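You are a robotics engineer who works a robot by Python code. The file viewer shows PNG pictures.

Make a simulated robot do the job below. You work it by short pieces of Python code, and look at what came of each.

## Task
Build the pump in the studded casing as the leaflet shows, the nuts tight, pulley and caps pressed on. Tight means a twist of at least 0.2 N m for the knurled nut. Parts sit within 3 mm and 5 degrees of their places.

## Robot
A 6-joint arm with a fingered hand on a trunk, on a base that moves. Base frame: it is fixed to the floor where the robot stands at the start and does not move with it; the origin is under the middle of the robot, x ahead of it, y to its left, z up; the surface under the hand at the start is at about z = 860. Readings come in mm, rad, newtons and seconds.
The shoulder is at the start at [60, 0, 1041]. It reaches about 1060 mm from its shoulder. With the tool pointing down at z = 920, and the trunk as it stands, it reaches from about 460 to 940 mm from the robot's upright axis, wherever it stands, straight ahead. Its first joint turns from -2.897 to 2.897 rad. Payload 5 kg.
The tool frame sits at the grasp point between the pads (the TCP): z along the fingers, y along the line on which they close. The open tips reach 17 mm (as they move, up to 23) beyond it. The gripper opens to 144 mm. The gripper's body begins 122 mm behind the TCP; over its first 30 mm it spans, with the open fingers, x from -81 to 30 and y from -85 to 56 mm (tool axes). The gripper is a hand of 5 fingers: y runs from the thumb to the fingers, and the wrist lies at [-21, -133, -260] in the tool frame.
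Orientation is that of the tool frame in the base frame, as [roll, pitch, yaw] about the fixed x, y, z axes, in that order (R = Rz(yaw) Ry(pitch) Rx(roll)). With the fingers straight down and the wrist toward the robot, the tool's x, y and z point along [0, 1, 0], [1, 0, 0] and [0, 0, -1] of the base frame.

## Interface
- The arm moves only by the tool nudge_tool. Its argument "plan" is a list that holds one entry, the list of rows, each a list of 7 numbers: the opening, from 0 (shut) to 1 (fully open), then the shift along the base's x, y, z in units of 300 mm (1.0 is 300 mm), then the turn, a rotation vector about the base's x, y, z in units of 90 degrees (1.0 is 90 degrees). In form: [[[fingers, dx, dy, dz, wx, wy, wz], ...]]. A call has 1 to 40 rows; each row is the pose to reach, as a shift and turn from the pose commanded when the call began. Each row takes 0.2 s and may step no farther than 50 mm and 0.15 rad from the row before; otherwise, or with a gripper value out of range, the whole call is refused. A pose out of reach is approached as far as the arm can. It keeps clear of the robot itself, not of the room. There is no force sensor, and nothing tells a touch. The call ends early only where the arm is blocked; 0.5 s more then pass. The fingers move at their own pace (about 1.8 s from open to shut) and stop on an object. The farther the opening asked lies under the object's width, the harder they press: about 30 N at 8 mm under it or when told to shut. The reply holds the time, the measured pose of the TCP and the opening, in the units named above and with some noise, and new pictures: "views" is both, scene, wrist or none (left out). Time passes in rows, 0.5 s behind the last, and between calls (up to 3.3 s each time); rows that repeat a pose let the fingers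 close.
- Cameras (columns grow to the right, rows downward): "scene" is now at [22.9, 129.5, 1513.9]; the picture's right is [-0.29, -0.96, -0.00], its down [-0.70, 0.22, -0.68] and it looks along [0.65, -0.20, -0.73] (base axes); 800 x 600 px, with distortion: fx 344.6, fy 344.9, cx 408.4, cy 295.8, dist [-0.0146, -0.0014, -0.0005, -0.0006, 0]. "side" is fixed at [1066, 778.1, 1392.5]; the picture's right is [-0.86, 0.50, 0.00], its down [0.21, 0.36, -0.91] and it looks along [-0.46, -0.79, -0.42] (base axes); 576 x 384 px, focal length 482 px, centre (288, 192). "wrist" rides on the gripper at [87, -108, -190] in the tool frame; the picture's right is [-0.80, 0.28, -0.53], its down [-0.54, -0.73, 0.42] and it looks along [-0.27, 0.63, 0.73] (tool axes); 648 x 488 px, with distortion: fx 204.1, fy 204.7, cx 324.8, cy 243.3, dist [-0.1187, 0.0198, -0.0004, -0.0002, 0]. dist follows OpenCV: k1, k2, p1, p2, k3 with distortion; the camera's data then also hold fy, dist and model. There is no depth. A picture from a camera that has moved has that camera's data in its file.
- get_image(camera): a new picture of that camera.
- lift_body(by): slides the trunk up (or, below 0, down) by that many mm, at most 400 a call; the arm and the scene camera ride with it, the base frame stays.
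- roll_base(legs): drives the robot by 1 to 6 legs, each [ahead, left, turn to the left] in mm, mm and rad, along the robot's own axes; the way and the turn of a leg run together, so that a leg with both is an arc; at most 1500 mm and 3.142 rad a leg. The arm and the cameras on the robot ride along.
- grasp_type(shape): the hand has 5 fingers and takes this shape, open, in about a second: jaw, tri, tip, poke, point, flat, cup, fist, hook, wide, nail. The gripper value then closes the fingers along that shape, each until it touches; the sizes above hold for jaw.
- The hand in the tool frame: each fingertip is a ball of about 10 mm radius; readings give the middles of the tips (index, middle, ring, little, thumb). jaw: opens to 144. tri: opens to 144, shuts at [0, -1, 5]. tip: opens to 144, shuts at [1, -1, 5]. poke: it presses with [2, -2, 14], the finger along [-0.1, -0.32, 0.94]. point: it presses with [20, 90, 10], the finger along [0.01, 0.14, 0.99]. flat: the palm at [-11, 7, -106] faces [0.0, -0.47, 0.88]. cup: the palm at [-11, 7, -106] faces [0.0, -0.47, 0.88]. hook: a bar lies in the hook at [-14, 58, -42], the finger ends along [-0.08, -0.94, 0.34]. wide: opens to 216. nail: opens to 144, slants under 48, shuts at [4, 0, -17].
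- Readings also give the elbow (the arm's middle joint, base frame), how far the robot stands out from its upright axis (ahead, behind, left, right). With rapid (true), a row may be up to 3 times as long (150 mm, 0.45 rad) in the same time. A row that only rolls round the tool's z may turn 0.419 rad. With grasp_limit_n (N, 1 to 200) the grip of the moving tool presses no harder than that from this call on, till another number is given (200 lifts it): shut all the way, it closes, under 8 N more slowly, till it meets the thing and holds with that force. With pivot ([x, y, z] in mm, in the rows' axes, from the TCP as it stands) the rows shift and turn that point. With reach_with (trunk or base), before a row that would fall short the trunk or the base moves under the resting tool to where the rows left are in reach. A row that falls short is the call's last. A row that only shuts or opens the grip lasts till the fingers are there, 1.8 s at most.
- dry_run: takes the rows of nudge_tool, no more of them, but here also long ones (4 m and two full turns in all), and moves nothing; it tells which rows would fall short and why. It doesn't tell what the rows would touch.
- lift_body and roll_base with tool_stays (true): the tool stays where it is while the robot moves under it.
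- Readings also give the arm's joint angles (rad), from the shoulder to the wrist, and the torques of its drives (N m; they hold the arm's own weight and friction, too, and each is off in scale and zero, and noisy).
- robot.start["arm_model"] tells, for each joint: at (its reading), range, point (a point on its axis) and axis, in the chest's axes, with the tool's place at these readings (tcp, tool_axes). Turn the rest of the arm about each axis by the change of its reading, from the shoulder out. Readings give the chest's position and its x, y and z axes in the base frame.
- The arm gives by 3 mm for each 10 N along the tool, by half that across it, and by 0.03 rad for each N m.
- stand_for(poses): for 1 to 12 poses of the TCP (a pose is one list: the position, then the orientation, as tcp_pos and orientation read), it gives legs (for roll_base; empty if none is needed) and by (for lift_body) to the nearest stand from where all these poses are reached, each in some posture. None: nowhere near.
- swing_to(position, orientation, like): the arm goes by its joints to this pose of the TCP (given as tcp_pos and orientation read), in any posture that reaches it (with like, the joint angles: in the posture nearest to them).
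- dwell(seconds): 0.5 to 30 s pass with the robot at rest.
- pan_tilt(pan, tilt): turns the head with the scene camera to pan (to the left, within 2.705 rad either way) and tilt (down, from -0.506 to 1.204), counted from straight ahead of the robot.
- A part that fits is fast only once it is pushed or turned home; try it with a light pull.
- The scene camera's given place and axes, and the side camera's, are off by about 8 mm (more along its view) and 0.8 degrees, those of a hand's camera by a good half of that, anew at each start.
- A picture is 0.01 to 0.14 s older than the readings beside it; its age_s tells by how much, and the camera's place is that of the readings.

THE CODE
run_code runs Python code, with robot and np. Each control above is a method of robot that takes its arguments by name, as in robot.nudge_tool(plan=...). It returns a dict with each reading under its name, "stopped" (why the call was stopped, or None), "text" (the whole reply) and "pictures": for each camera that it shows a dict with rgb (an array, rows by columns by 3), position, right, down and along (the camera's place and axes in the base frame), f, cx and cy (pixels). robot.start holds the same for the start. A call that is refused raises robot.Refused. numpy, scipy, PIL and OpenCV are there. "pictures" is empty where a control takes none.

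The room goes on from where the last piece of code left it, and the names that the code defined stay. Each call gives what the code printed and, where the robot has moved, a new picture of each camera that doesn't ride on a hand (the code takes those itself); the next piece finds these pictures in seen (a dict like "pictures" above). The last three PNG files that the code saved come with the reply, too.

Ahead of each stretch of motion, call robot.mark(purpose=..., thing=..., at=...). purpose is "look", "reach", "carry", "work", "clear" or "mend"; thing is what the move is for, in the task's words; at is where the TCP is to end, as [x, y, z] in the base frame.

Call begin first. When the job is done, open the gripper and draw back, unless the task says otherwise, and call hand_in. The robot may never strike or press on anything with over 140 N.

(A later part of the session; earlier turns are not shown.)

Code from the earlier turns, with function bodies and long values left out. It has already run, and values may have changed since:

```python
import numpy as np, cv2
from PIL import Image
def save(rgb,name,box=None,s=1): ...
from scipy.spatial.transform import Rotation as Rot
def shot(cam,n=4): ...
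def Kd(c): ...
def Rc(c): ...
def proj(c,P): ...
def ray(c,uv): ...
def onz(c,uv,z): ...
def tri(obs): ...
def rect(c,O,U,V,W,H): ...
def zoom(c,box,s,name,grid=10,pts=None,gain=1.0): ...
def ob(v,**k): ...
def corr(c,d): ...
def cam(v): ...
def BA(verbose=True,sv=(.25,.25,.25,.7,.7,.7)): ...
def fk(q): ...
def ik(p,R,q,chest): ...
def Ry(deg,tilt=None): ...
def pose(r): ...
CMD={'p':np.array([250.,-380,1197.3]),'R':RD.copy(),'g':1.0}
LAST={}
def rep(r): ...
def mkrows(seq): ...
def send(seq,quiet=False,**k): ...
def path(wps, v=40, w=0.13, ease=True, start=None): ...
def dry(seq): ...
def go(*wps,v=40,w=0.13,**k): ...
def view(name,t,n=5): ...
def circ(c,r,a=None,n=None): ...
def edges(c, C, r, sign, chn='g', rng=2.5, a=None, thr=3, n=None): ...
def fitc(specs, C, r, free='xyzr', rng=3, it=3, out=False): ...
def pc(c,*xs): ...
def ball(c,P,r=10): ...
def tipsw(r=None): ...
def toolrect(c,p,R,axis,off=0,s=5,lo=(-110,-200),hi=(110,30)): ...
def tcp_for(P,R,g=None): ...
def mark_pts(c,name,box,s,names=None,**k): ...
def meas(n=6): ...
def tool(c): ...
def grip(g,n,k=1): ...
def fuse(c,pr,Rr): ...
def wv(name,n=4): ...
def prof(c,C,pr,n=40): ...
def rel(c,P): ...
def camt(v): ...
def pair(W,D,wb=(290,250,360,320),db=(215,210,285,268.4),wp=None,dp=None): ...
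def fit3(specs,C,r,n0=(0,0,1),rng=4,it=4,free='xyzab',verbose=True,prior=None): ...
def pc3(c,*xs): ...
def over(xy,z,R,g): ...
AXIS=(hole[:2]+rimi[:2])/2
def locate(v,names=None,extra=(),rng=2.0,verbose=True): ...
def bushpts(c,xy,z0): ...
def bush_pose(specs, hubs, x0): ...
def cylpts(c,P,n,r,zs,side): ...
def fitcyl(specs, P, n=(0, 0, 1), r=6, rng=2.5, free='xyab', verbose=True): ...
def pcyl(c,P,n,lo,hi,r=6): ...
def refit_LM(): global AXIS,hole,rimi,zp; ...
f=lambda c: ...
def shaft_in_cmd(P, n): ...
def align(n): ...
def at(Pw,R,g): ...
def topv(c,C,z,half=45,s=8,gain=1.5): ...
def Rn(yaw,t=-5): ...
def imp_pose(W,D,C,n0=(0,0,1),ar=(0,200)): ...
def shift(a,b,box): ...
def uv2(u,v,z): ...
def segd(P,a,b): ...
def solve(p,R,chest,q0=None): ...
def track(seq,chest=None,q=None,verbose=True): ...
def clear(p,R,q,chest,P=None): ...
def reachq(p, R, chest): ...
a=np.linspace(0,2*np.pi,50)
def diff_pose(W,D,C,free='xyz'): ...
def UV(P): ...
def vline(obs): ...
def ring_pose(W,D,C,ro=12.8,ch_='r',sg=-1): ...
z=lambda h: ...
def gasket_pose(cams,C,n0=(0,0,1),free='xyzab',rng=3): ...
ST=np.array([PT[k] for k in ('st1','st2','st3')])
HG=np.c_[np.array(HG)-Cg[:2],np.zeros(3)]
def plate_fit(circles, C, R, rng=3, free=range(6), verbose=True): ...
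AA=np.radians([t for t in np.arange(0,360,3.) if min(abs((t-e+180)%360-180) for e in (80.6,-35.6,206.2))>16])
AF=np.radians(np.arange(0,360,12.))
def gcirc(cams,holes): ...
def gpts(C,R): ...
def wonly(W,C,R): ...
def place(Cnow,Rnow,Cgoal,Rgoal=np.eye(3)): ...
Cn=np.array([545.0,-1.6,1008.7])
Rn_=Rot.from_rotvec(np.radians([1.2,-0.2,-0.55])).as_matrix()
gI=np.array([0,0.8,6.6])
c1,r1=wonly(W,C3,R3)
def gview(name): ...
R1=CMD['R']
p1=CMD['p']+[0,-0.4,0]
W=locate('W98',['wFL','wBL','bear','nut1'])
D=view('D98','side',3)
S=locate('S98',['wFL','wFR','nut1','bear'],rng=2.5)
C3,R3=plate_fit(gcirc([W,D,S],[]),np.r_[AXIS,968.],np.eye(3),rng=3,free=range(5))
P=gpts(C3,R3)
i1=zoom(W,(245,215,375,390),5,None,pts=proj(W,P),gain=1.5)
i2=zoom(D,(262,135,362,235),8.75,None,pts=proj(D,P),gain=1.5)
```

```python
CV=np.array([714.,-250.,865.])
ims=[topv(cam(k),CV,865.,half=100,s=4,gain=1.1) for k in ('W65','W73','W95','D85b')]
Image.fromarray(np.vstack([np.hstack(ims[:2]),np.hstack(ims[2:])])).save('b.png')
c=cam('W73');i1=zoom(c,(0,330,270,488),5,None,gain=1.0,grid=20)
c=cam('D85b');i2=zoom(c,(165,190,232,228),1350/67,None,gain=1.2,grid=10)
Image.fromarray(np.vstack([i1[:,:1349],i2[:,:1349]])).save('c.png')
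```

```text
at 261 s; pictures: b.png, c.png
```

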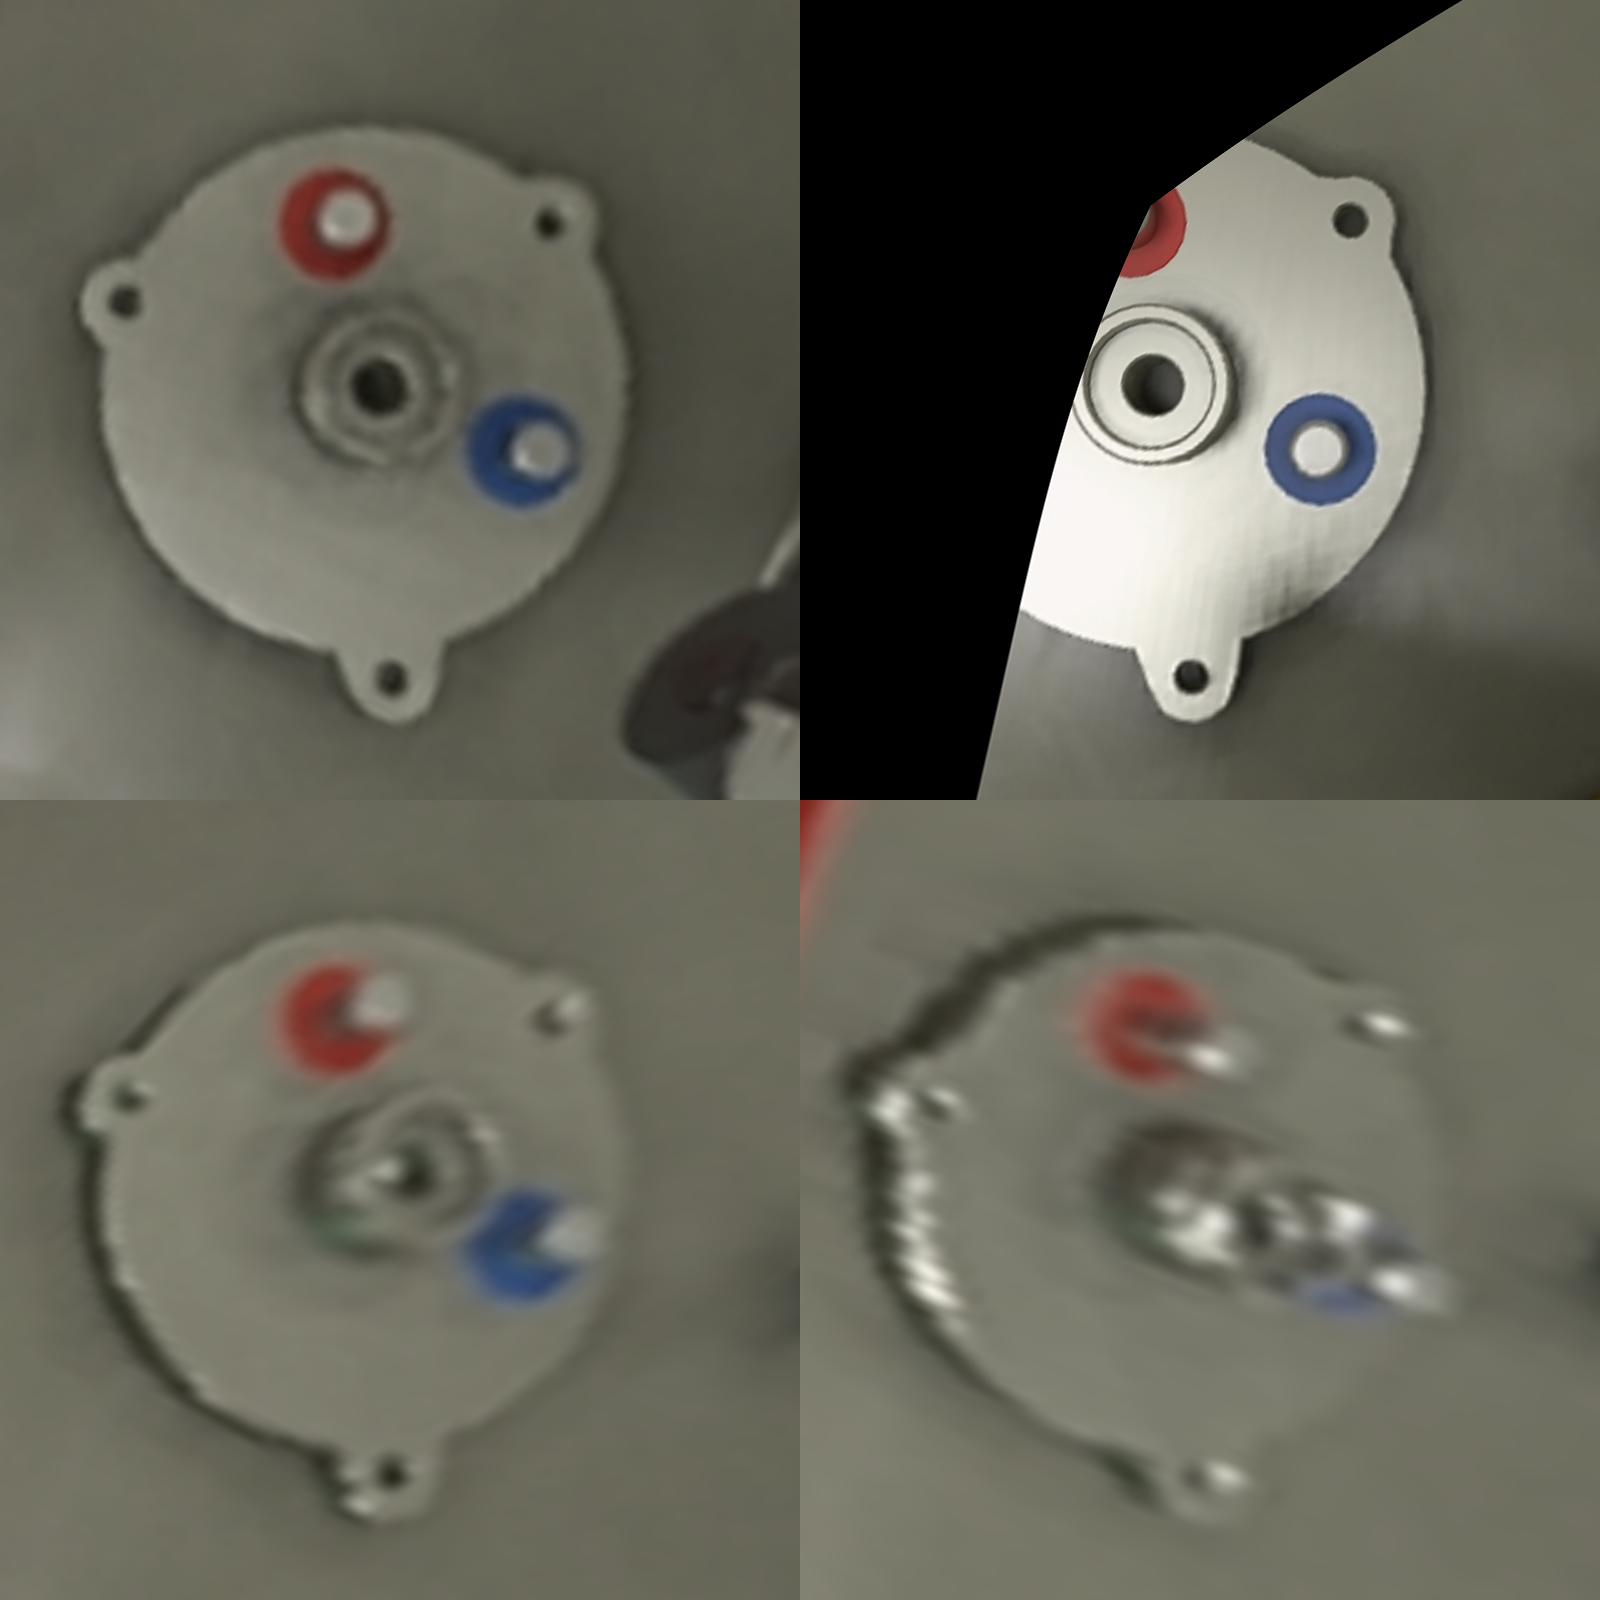

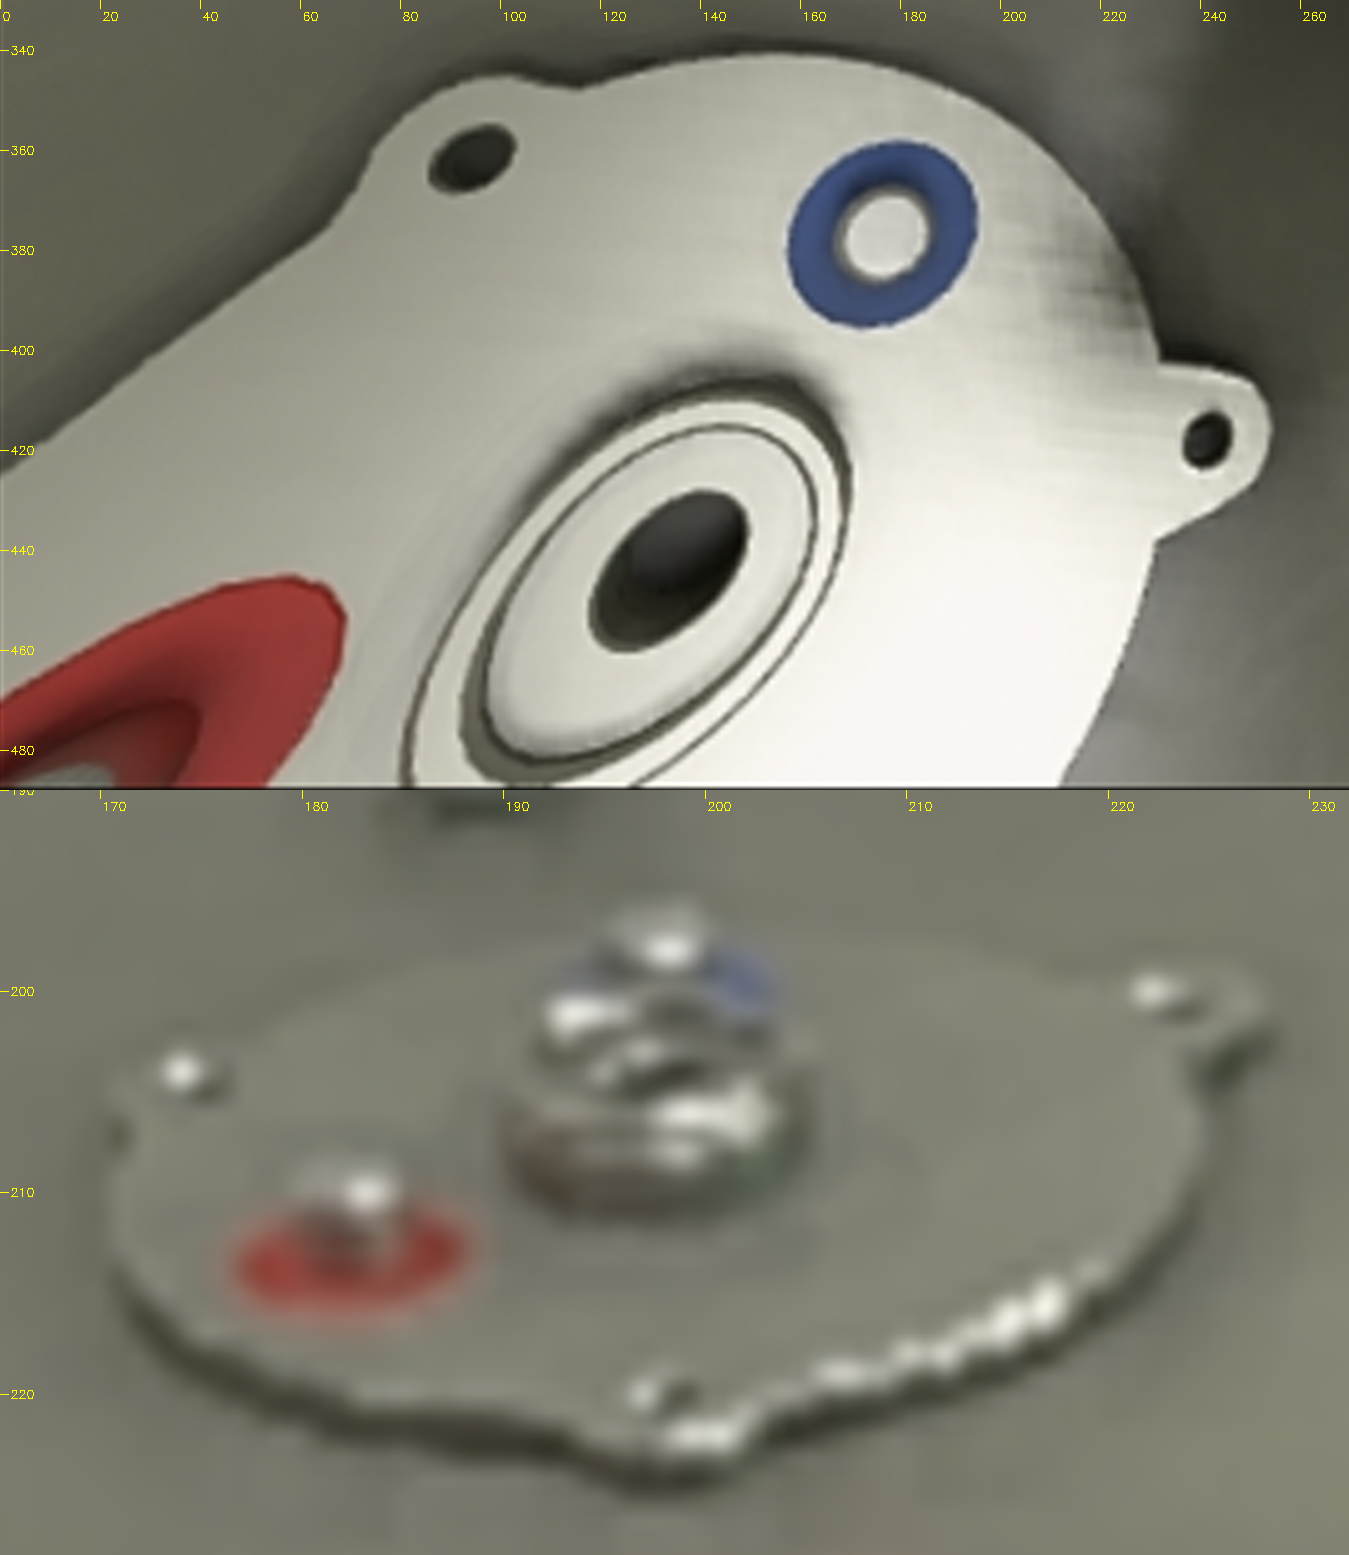

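```python
cv=[cam(k) for k in ('W65','W66','W73','W74','W95','W70')]
xb=fitc([(c,-1,'b',(0,360)) for c in cv],np.array([701.2,-280.5,865.]),14,free='xyzr',rng=2)
xr=fitc([(cam(k),-1,'r',(0,360)) for k in ('W65','W95','W70','W96','D85b')],np.array([758.2,-233.8,xb[2]]),14,free='xyr',rng=2)
zc=xb[2]
hs=[]
for h,ks in (((644.5,-248),('W65','W73','W74')),((738.5,-181.3),('W65','W95')),((758.5,-287.3),('W65','W66','W73','W74'))):
    hs.append(fitc([(cam(k),1,'g',(0,360)) for k in ks],np.r_[h,zc],4.2,free='xyr',rng=2)[:2])
hs=np.array(hs)
xo=fitc([(cam(k),-1,'g',(0,360)) for k in ('W65','W73','W74','W66')],np.array([717.2,-240.8,zc]),65.5,free='xyr',rng=2.5)
# rigid fit of the stud pattern on the three holes
A=HG[:,:2]-HG[:,:2].mean(0);B=hs-hs.mean(0);th=np.arctan2((A[:,0]*B[:,1]-A[:,1]*B[:,0]).sum(),(A*B).sum());Rz=Rot.from_euler('z',th).as_matrix()
cc=hs.mean(0)-Rz[:2,:2]@HG[:,:2].mean(0);print('turn',np.degrees(th),'centre',cc,'res',hs-cc-HG[:,:2]@Rz[:2,:2].T)
xt=fitc([(cam(k),0,'g',(0,360)) for k in ('W73','W74','W66','W65')],np.r_[cc,878.],18.3,free='zr',rng=2)
P=np.vstack([circ(np.r_[cc,878.],18.3,a),circ(np.r_[cc,878.],14.3,a),circ(np.r_[cc,zc],18.3,a)])
i1=zoom(cam('W66'),(0,400,120,488),8,None,pts=proj(cam('W66'),P));i2=zoom(cam('D85b'),(183,192,213,214),32,None,pts=proj(cam('D85b'),P),gain=1.2,grid=5)
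Image.fromarray(np.hstack([i1[:700],i2[:700]])).save('a.png')
ch=np.array(LAST['chest position'])
for y0 in (-80,-34):
    R=Rn(y0,-3.5);p=np.r_[cc,870.];q,e=reachq(p,R,ch);print(y0,q,e,clear(p,R,q,ch))
    Rp=Rn(y0-105.3,-3.5)
    sq=path([((cc[0],cc[1]+10,930),R,0),((680,-110,1030),Rn(y0-50,-3.5),0),((590,-15,1050),Rn(y0-95,-3.5),0),(np.r_[AXIS,1040],Rp,0),(np.r_[AXIS,980],Rp,0)],v=30,start=(p,R,0))
    track(sq,ch,q)
```

```text
circle [ 701.55 -280.15  866.1    13.79] n [90, 81, 90, 90, 83, 80] res 0.2
circle [ 758.33 -233.19  866.1    13.82] n [90, 81, 82, 83, 79] res 0.2
circle [ 645.02 -248.16  866.1     4.37] n [90, 90, 90] res 0.2
circle [ 738.43 -180.96  866.1     3.86] n [90, 90] res 0.19
circle [ 758.52 -287.59  866.1     4.41] n [90, 90, 90, 90] res 0.3
circle [ 716.77 -240.78  866.1    65.19] n [74, 41, 36, 35] res 0.2
turn 105.55985469471646 centre [ 716.72 -240.69] res [[-0.04  0.13]
 [-0.15  0.12]
 [ 0.19 -0.26]]
circle [ 716.72 -240.69  880.27   18.09] n [75, 63, 33, 68] res 0.5
-80 [ 0.16  0.85  0.    1.47 -1.24  0.96  1.68] 8.358296947841296e-13 (82, 'fore')
rows 21 worst clearance (74, 'hand', 13) max joint step 0.2 q end [-0.01  0.72  0.    1.4  -0.68  2.14  2.49]
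-34 [ 0.33  0.71  0.    1.75 -1.64  0.2   1.74] 1.9628201104798753e-13 (39, 'fore')
rows 21 worst clearance (44, 'w6', 0) max joint step 0.21 q end [-0.19  0.61  0.    1.58 -0.96  1.93  2.1 ]
at 261 s; pictures: a.png
```

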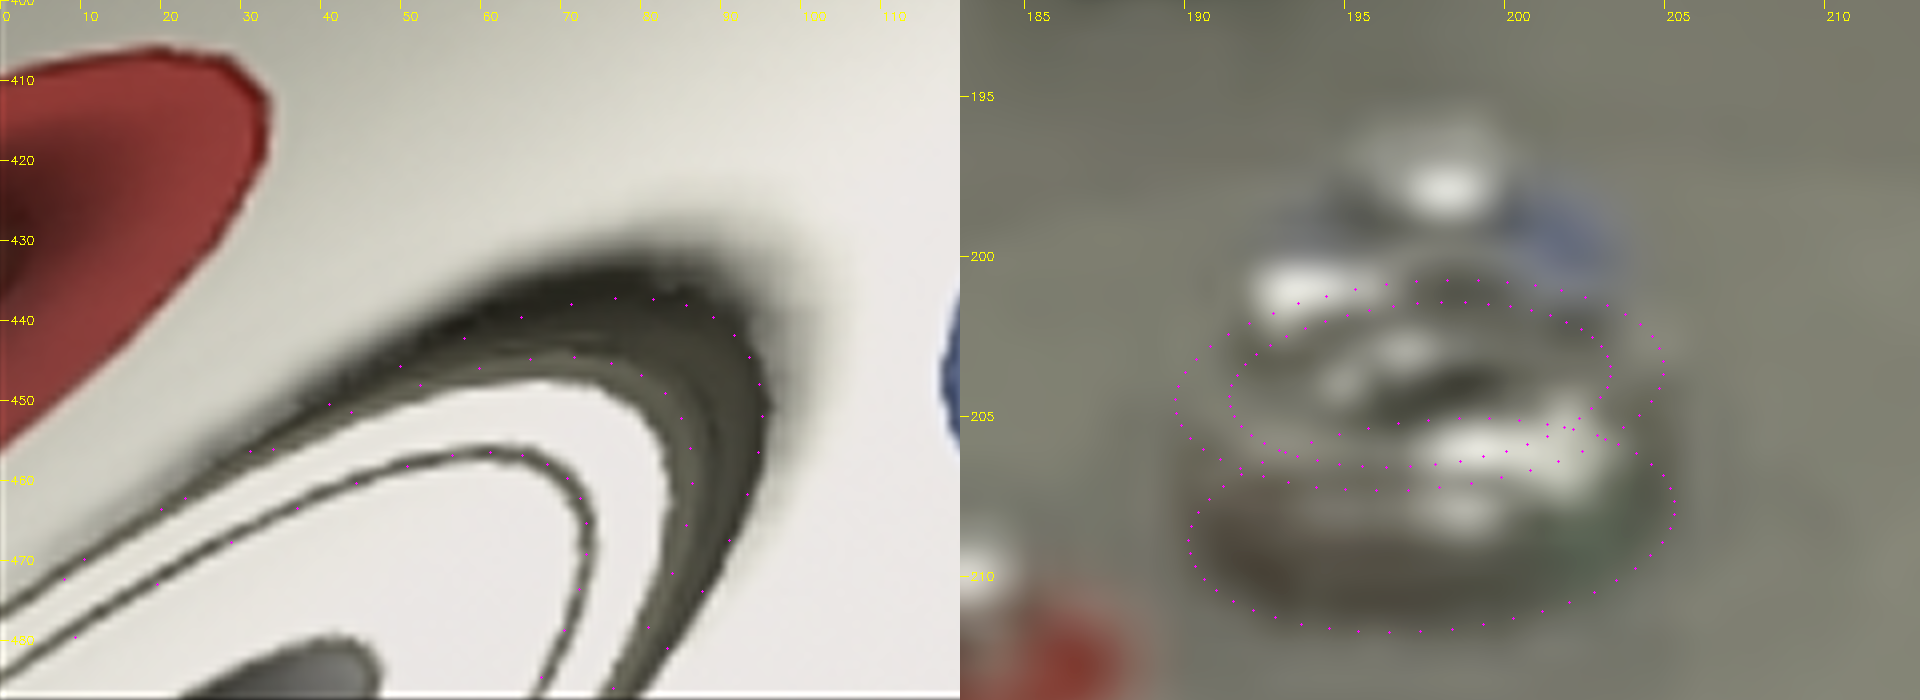

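```python
CC=np.r_[cc,866.1];RC0=Rz.copy()
Rk=Rn(-80,-3.5);gB=np.array([3.8,-2.0,-8.0])
pg=at(np.r_[cc,880.],Rk,gB);print(pg)
p=CMD['p']
robot.mark(purpose='clear',thing='gasket',at=[570.,-5.,1050.])
go(((p[0]+1,p[1],1030),None,0.96),((575,-5,1052),None,1.0),v=35,quiet=True)
robot.mark(purpose='reach',thing='cover',at=[float(x) for x in pg])
r=robot.grasp_type(shape='nail');CMD['g']=1.0
seq=path([((660,-90,1035),Rn(-77,-3),0.5),((705,-215,965),Rk,0.3),(pg+[0,0,34],Rk,0.3)],v=36)
track(seq)
send(seq)
W=wv('W99',5);D=view('D99','side',6)
P=np.vstack([circ(np.r_[cc,880.],17,a),circ(np.r_[cc,zc],18.3,a)])
Image.fromarray(pair(W,D,(275,255,355,335),(170,165,230,215),proj(W,P),proj(D,P))).save('b.png');zoom(W,(220,210,400,390),5,'c.png');None
```

```text
[ 713.41 -243.8   872.14]
rows 13 worst clearance (54, 'hand', 0) max joint step 0.06 q end [ 0.17  0.78  0.    1.49 -1.21  0.99  1.61]
t 267.2 stop None tcp [ 713.1 -243.7  906.9] err [-0.31  0.1   0.76] rot err(deg) [-0.06  0.16  0.03] gap 41.7
  tips [[2.6, 32.3, -15.3], [-11.7, -4.8, -67.6], [-35.5, -9.7, -79.1], [-52.1, -11.7, -88.0], [2.3, -32.7, -17.8]]
  q [0.164, 0.777, 0.0, 1.499, -1.216, 0.995, 1.613] tau [-0.54, -30.91, -0.13, -14.22, -1.93, 0.2, 0.04] chest [2.6, -0.1, 1170.8]
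W99 tool [ 713.87 -243.95  907.41] err [ 0.46 -0.15  1.28] rot [-0.1   0.07  0.05] cam-reading [ 1.55 -0.49  1.03]
at 267 s; pictures: scene, side, b.png, c.png
```

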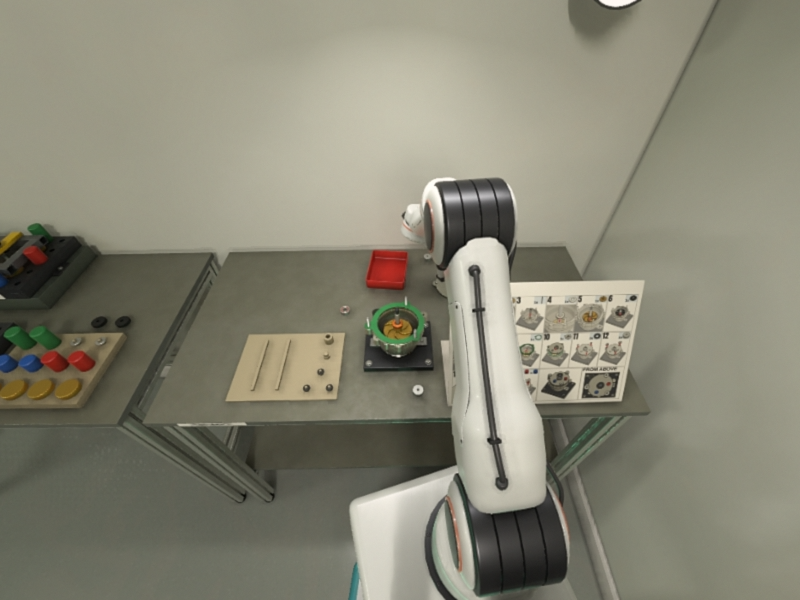

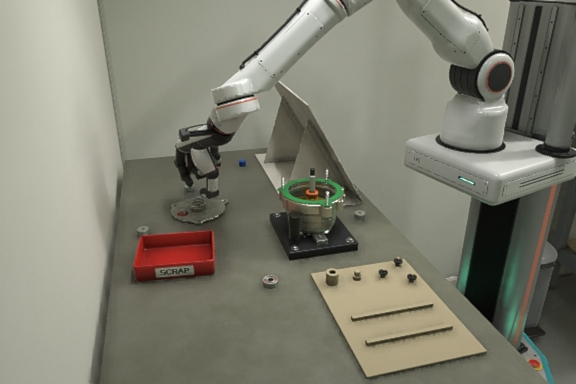

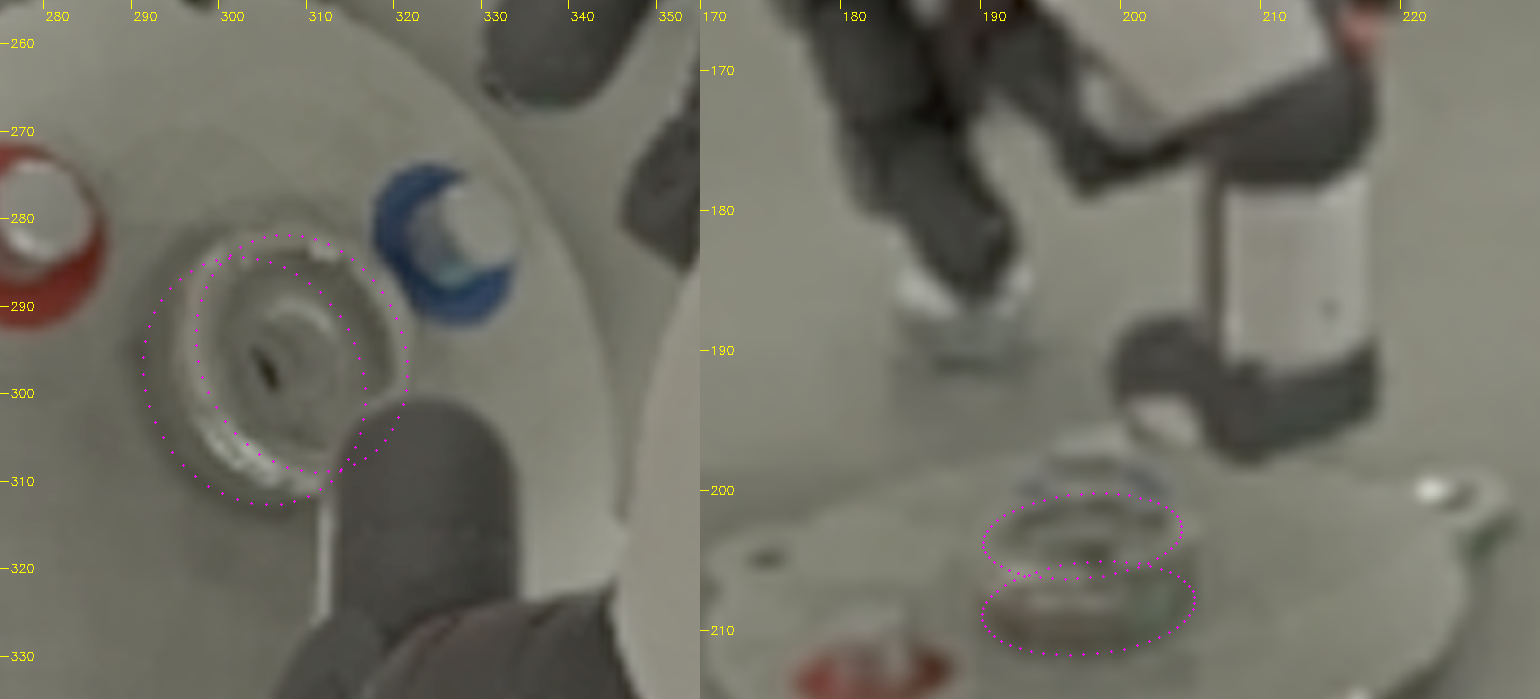

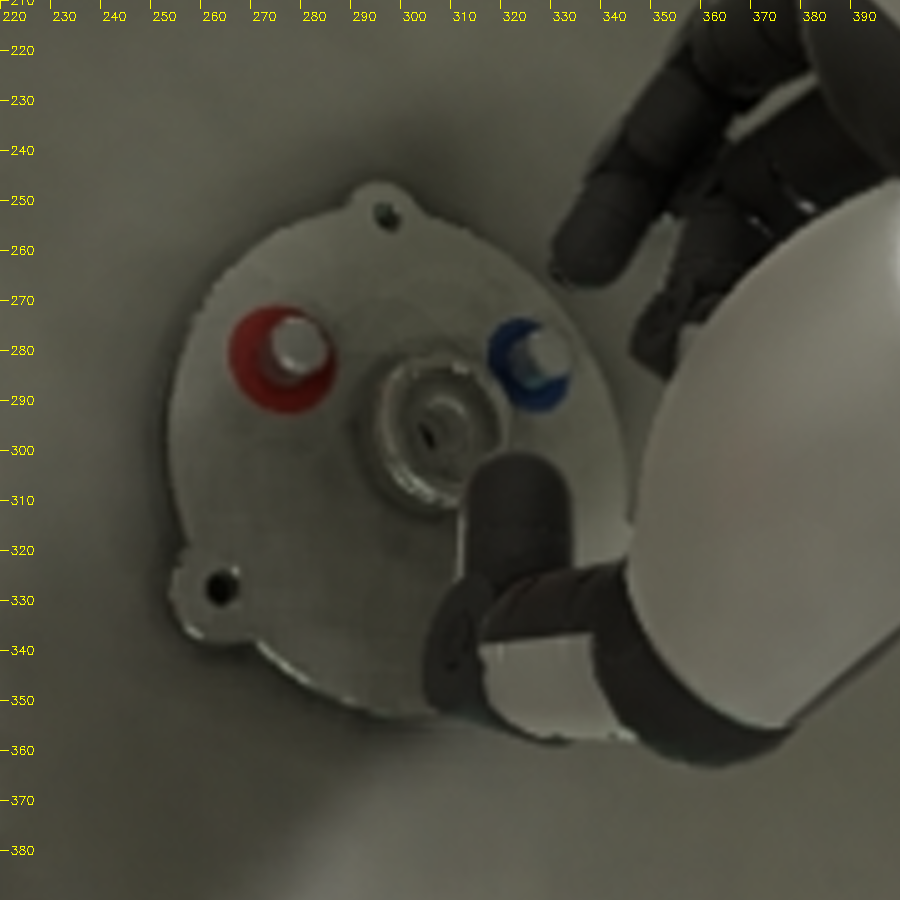

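```python
LR=RC0.T@(np.r_[xr[:2],866.1]-CC);LB=RC0.T@(np.r_[xb[:2],866.1]-CC);print(LR,LB)
def ccirc(cams,holes,outline=()):
    o=[]
    for c in cams: o+=[(c,LR,13.8,-1,'r',AF),(c,LB,13.8,-1,'b',AF)]
    o+=[(c,HG[i],4.2,1,'g',AF) for c,ii in holes for i in ii]
    o+=[(c,(0,0,0),65.2,0,'g',aa) for c,aa in outline]
    return o
def cpts(C,R): return C+np.vstack([circ(np.zeros(3),65.2,a),circ(LR,13.8,a[::3]),circ(LB,13.8,a[::3]),circ(np.array([0,0,BH]),18,a[::2])]+[circ(h,4.2,a[::5]) for h in HG])@R.T
C1,R1_=plate_fit(ccirc([W],[(W,(1,2))],[(W,AA)]),CC,RC0,rng=2.5);print(rel(W,C1))
C1,R1_=plate_fit(ccirc([W],[(W,(1,2))],[(W,AA)]),CC,RC0,rng=2.5,free=(0,1,5));print(rel(W,C1))
x=fitc([(W,-1,'g',(0,360))],np.r_[C1[:2],878.5],18,free='zr',rng=1.5)
x2=fitc([(W,1,'g',(0,360))],np.r_[C1[:2],878.5],14.5,free='zr',rng=1.5)
x3=fitc([(cam(k),-1,'g',(0,360)) for k in ('W73','W74','W66')],np.r_[cc,880.],17.5,free='zr',rng=2)
BH=12.7
P=np.vstack([cpts(C1,R1_),circ(np.r_[C1[:2],C1[2]+BH],14.5,a[::2])])
zoom(W,(280,265,340,325),14,'a.png',pts=proj(W,P),gain=1.8);None
```

```text
[ -3.94 -42.09   0.  ] [-33.95  25.21   0.  ]
plate [ 716.62 -240.54  867.66] rotvec deg [ -0.6   -0.32 105.78] [26, 24, 24, 30, 74] res 0.19
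[ 3.36 -5.36 39.49]
plate [ 716.42 -241.73  866.1 ] rotvec deg [  0.     0.   105.69] [26, 24, 30, 30, 74] res 0.2
[ 2.95 -4.31 41.12]
circle [ 716.42 -241.73  879.16   19.25] n [59] res 0.33
circle [ 716.42 -241.73  879.33   14.45] n [57] res 0.1
circle [ 716.72 -240.69  880.53   18.  ] n [77, 61, 33] res 0.33
at 267 s; pictures: a.png
```

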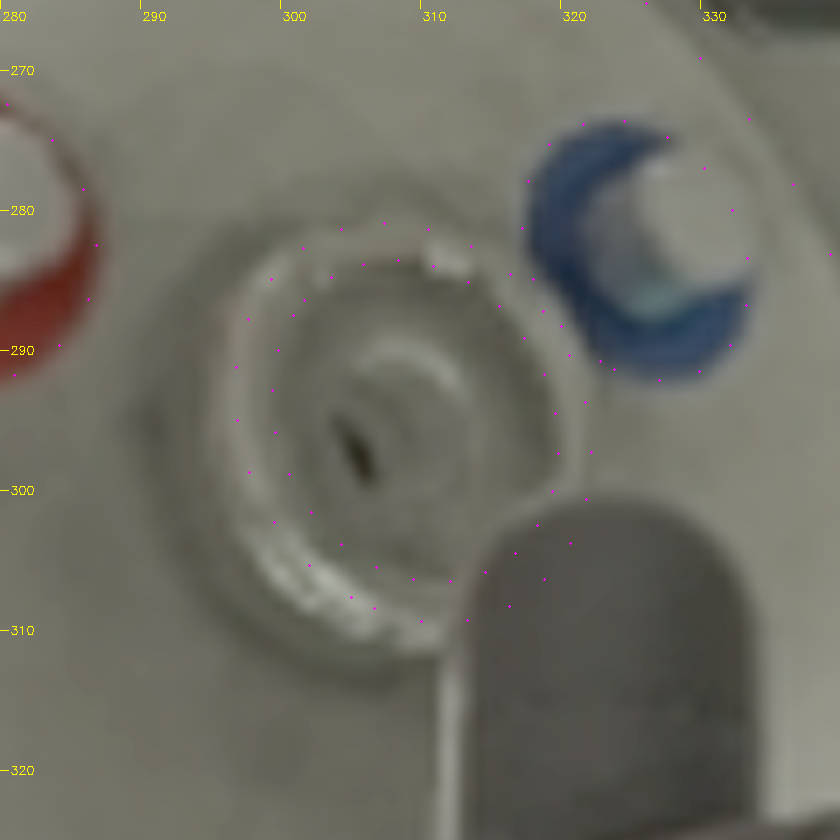

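```python
BH=13.5
dl=W['tR']@(np.array([3.15,-4.0,26.8])-np.array([3.6,-2.0,-9.3]));pg=CMD['p']+dl;print(dl,pg)
go((pg+[0,0,14],Rk,0.3),(pg,Rk,0.3),v=12)
W=wv('W100',5);D=view('D100','side',6)
C1,R1_=plate_fit(ccirc([W],[(W,(1,2))],[(W,AA)]),CC,RC0,rng=2.5);print(rel(W,C1+[0,0,BH]))
C1,R1_=plate_fit(ccirc([W],[(W,(1,2))],[(W,AA)]),CC,RC0,rng=2.5,free=(0,1,5));print(rel(W,C1+[0,0,BH]))
P=cpts(C1,R1_)
Image.fromarray(pair(W,D,(285,245,365,325),(170,175,230,225),proj(W,P),proj(D,P))).save('b.png')
```

```text
[ -0.45  -0.35 -36.15] [ 712.96 -244.14  869.98]
t 268.7 stop None tcp [ 713.2 -244.3  871.4] err [ 0.24 -0.16  1.42] rot err(deg) [-0.06  0.16  0.03] gap 41.7
  tips [[2.6, 32.3, -15.3], [-11.7, -4.8, -67.6], [-35.5, -9.7, -79.1], [-52.1, -11.7, -88.0], [2.3, -32.7, -17.8]]
  q [0.168, 0.84, 0.0, 1.494, -1.246, 0.955, 1.686] tau [-0.57, -32.63, 0.06, -13.0, -1.87, 0.19, 0.03] chest [2.7, -0.2, 1170.9]
W100 tool [ 713.05 -244.94  870.43] err [ 0.09 -0.8   0.44] rot [-0.04  0.16  0.08] cam-reading [-0.29 -1.28 -1.94]
plate [ 716.55 -240.91  864.24] rotvec deg [ -2.08  -0.27 106.02] [26, 9, 30, 30, 47] res 0.28
[ 4.13 -2.9  -7.52]
plate [ 716.62 -240.37  866.1 ] rotvec deg [  0.     0.   105.77] [25, 10, 30, 30, 47] res 0.22
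[ 4.28 -3.3  -9.4 ]
at 269 s; pictures: scene, side, b.png
```

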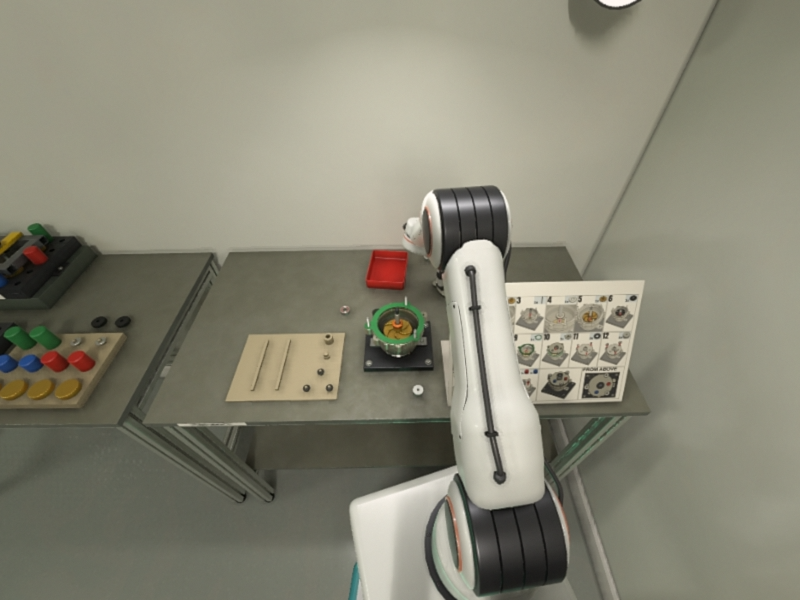

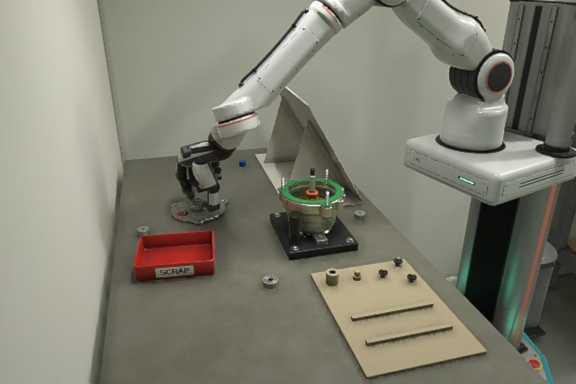

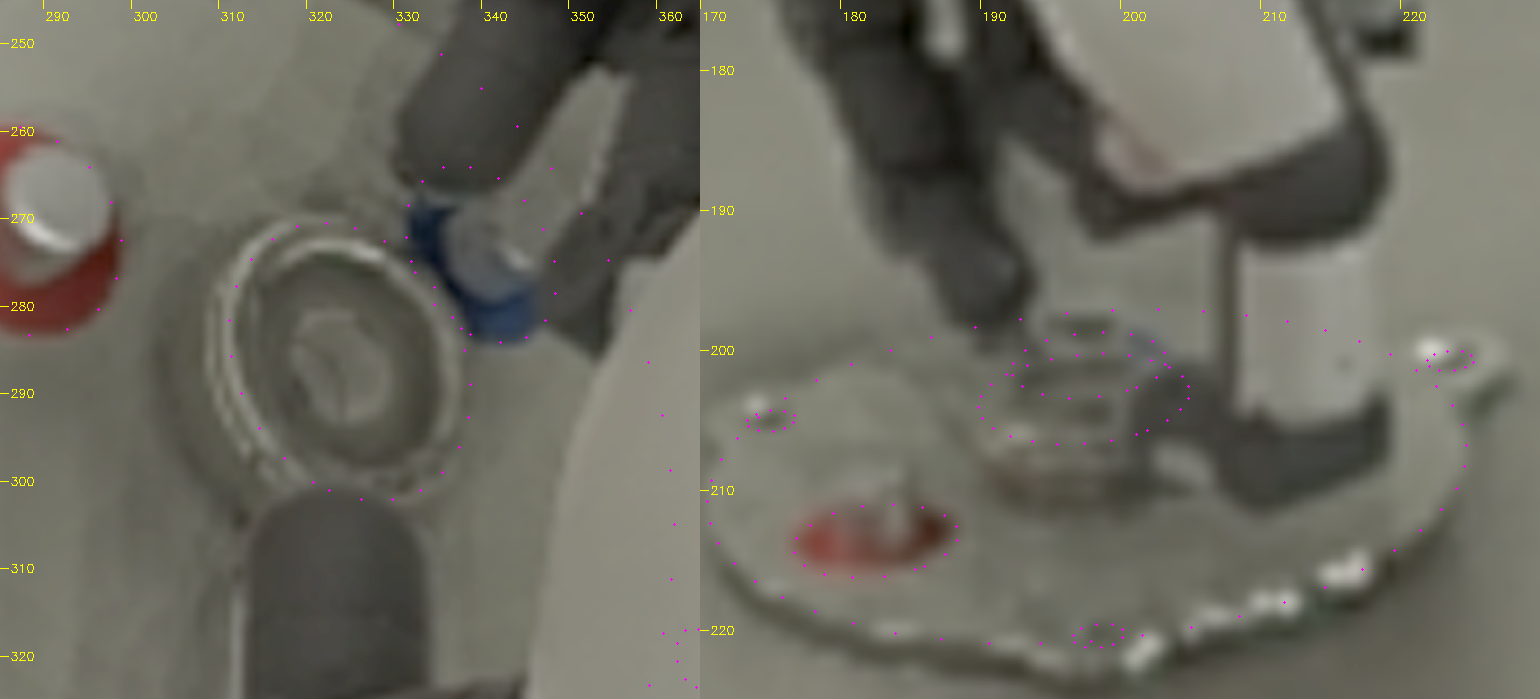

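```python
p=CMD['p']+[0.3,0.6,-2.0]
send([(p,Rk,0.3)]+[(p,Rk,0)]*4,grasp_limit_n=26)
W=wv('W101',3)
C1,R1_=plate_fit(ccirc([W],[(W,(1,2))],[(W,AA)]),CC,RC0,rng=2.5,free=(0,1,5));print(rel(W,C1+[0,0,BH]))
robot.mark(purpose='carry',thing='cover',at=[543.,-2.,980.])
send([(p+[0,0,z],Rk,0) for z in (2,4.5,8,12,17,22)],grasp_limit_n=26)
W=wv('W102',5);D=view('D102','side',6)
Cw,Rw=plate_fit(ccirc([W,D],[(W,(1,2))],[(W,AA)]),C1+W['tp']-cam('W101')['tp']-[0,0,2],R1_,rng=4);print(rel(W,Cw+BH*Rw[:,2]))
P=cpts(Cw,Rw)
Image.fromarray(pair(W,D,(255,225,385,355),(160,165,240,231.7),proj(W,P),proj(D,P))).save('c.png')
```

```text
t 270.8 stop None tcp [ 714.6 -242.9  869.7] err [1.34 0.64 1.72] rot err(deg) [-0.06  0.16  0.03] gap 30.3
  tips [[2.4, 23.7, -15.7], [-12.0, -4.9, -71.8], [-34.7, -9.5, -82.2], [-52.5, -11.2, -91.2], [2.6, -27.0, -17.9]]
  q [0.164, 0.841, 0.0, 1.491, -1.246, 0.956, 1.686] tau [-0.36, -30.22, 0.28, -12.75, -1.53, 0.21, -0.01] chest [2.5, -0.1, 1170.9]
W101 tool [ 714.54 -243.11  870.33] err [1.28 0.43 2.34] rot [-0.03  0.13  0.07] cam-reading [-0.11 -0.42  1.25]
plate [ 717.4  -241.72  866.1 ] rotvec deg [  0.    0.  105.8] [24, 7, 30, 30, 53] res 0.25
[ 3.04 -0.3  -9.32]
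t 272.5 stop None tcp [ 714.2 -243.7  890.7] err [ 0.94 -0.16  0.72] rot err(deg) [-0.06  0.16  0.03] gap 7.5
  tips [[5.2, 13.3, -15.7], [-12.2, -5.6, -67.2], [-35.2, -9.7, -79.3], [-51.5, -11.9, -87.5], [3.0, -15.6, -18.7]]
  q [0.166, 0.805, 0.0, 1.497, -1.23, 0.976, 1.648] tau [-0.42, -31.14, 0.04, -13.89, -1.7, 0.16, -0.06] chest [2.6, -0.2, 1170.8]
W102 tool [ 714.27 -243.5   890.39] err [1.01 0.04 0.41] rot [-0.05  0.11  0.1 ] cam-reading [ 0.13  0.4  -0.61]
plate [ 718.25 -242.24  874.57] rotvec deg [ -9.14  13.17 106.27] [7, 0, 0, 0, 11, 10, 32] res 0.34
[ 4.81 -3.85  2.47]
at 273 s; pictures: scene, side, c.png
```

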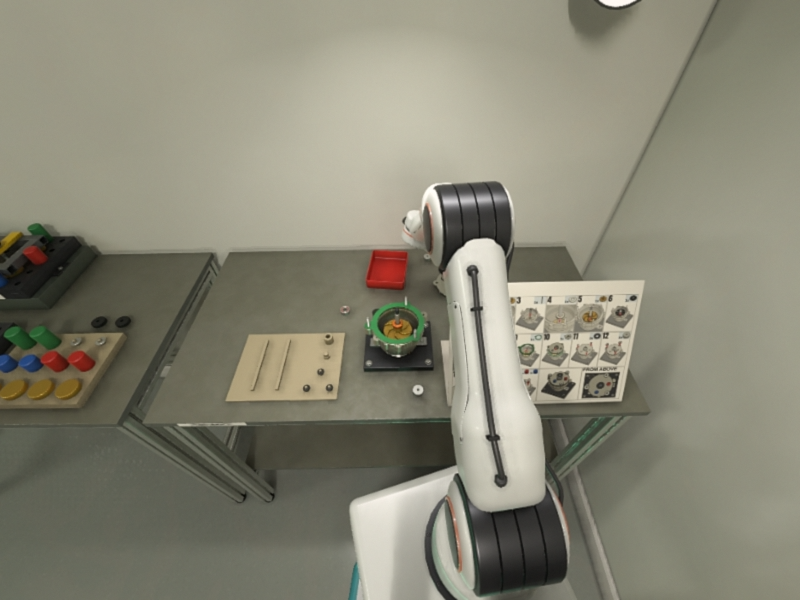

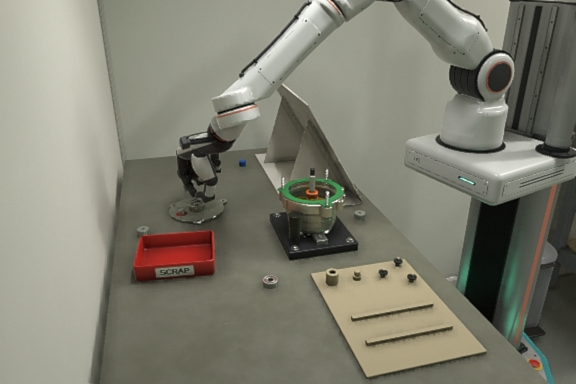

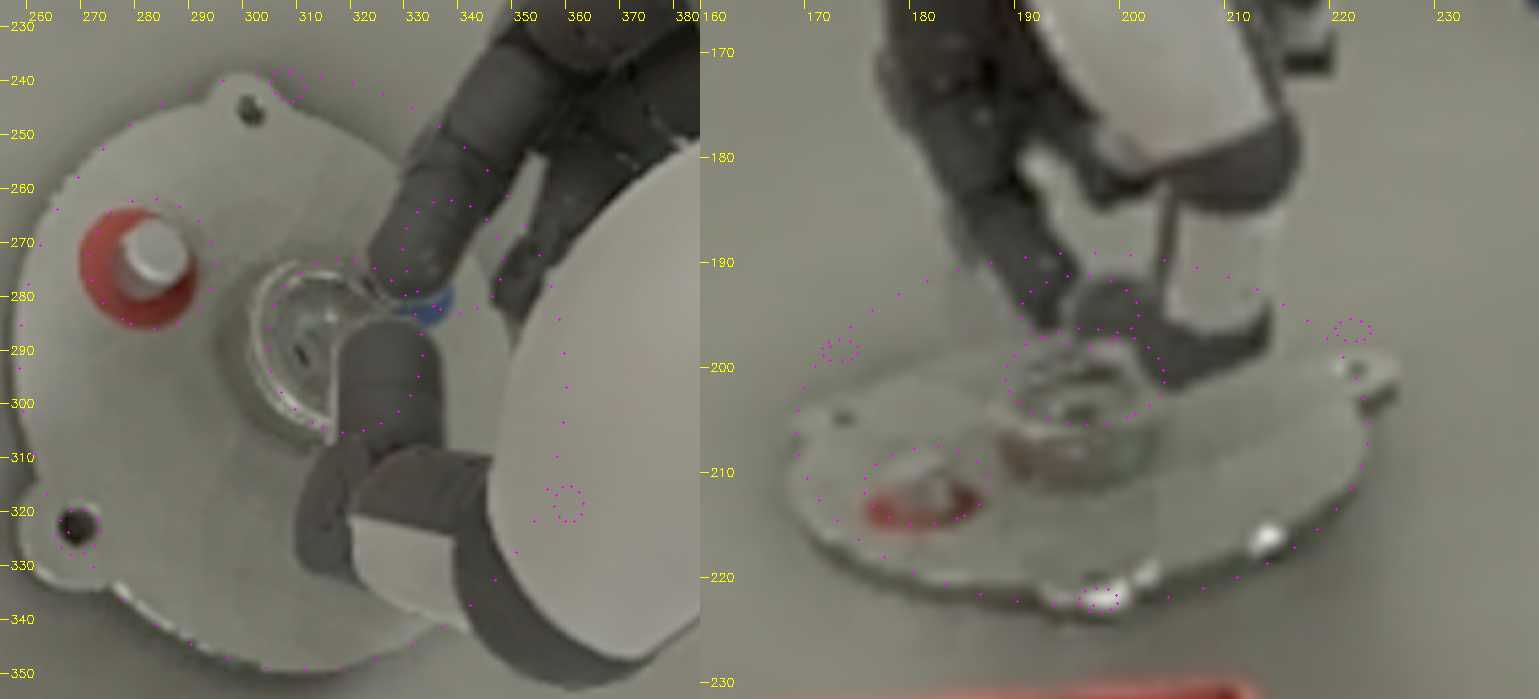

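```python
C1,R1_=plate_fit(ccirc([W,D],[(W,(1,2))],[(W,AA)]),np.array([718.5,-242.5,866.1]),RC0,rng=4,free=(0,1,5));print(rel(W,C1+[0,0,BH]))
C2,R2_=plate_fit(ccirc([W],[(W,(1,2))],[(W,AA)]),C1,R1_,rng=2);print(rel(W,C2+[0,0,BH]))
P=cpts(C1,R1_)
Image.fromarray(pair(W,D,(255,225,385,355),(160,165,240,231.7),proj(W,P),proj(D,P))).save('a.png')
```

```text
plate [ 719.6 -242.8  866.1] rotvec deg [  0.     0.   106.52] [26, 8, 25, 0, 30, 30, 71] res 0.22
[ 5.4  -0.41 10.78]
plate [ 719.57 -242.38  866.23] rotvec deg [ -1.2    0.02 106.81] [26, 7, 26, 30, 72] res 0.2
[ 5.44 -0.83 10.62]
at 273 s; pictures: a.png
```

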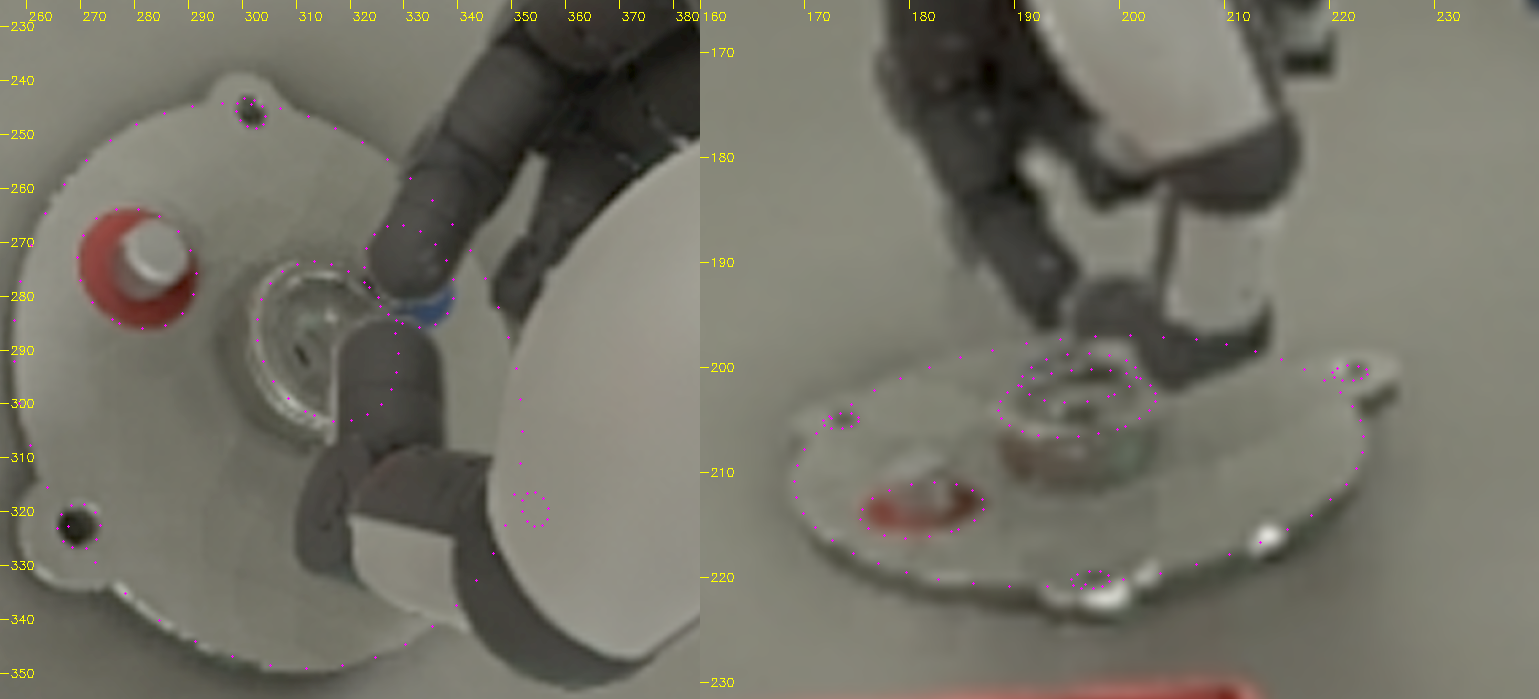

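```python
CC=np.array([719.6,-242.6,866.1]);RC0=R1_.copy();Rk=Rn(-80,-2.6)
pg=at(CC+[0,0,BH],Rk,np.array([2.7,-0.5,-17.2]))-np.array([0.7,0,0.6]);print(pg)
robot.mark(purpose='mend',thing='cover',at=[float(x) for x in pg])
send([(CMD['p']+[1,0,0],Rk,0.32),(np.r_[pg[:2],885],Rk,0.32),(np.r_[pg[:2],875],Rk,0.32),(np.r_[pg[:2],867],Rk,0.32),(pg+[0,0,1.5],Rk,0.32),(pg,Rk,0.32)])
W=wv('W103',4);D=view('D103','side',6)
C1,R1_=plate_fit(ccirc([W],[(W,(1,2))],[(W,AA)]),CC,RC0,rng=2.5,free=(0,1,5));print(rel(W,C1+[0,0,BH]))
C2,R2_=plate_fit(ccirc([W],[(W,(1,2))],[(W,AA)]),C1,R1_,rng=2,free=(0,1,2,5));print(rel(W,C2+[0,0,BH]))
tw=np.array(LAST['fingertips'])[[0,4]]@W['tR'].T+W['tp'];print(tw)
P=np.vstack([cpts(C1,R1_),tw])
Image.fromarray(pair(W,D,(285,245,365,325),(170,175,230,225),proj(W,P),proj(D,P))).save('b.png')
```

```text
[ 716.46 -244.33  861.84]
t 274.2 stop None tcp [ 716.3 -243.2  863. ] err [-0.16  1.13  1.16] rot err(deg) [0.   0.23 0.03] gap 43.2
  tips [[2.0, 33.8, -15.6], [-12.2, -5.6, -67.2], [-35.2, -9.7, -79.3], [-51.5, -11.9, -87.5], [1.6, -35.0, -17.9]]
  q [0.169, 0.862, 0.0, 1.468, -1.22, 0.949, 1.665] tau [-0.31, -32.02, -0.04, -13.3, -1.72, 0.18, -0.02] chest [2.7, -0.2, 1170.9]
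W103 tool [ 717.01 -242.89  862.59] err [0.55 1.44 0.75] rot [0.04 0.2  0.07] cam-reading [ 1.42  0.62 -0.82]
plate [ 719.06 -243.1   866.1 ] rotvec deg [  0.     0.   106.67] [25, 1, 30, 30, 42] res 0.28
[  1.92   1.31 -16.97]
plate [ 719.08 -242.53  866.78] rotvec deg [  0.     0.   106.48] [25, 0, 30, 29, 43] res 0.29
[  2.04   0.79 -17.67]
[[ 724.82 -275.1   879.66]
 [ 712.39 -207.4   878.93]]
at 274 s; pictures: scene, side, b.png
```

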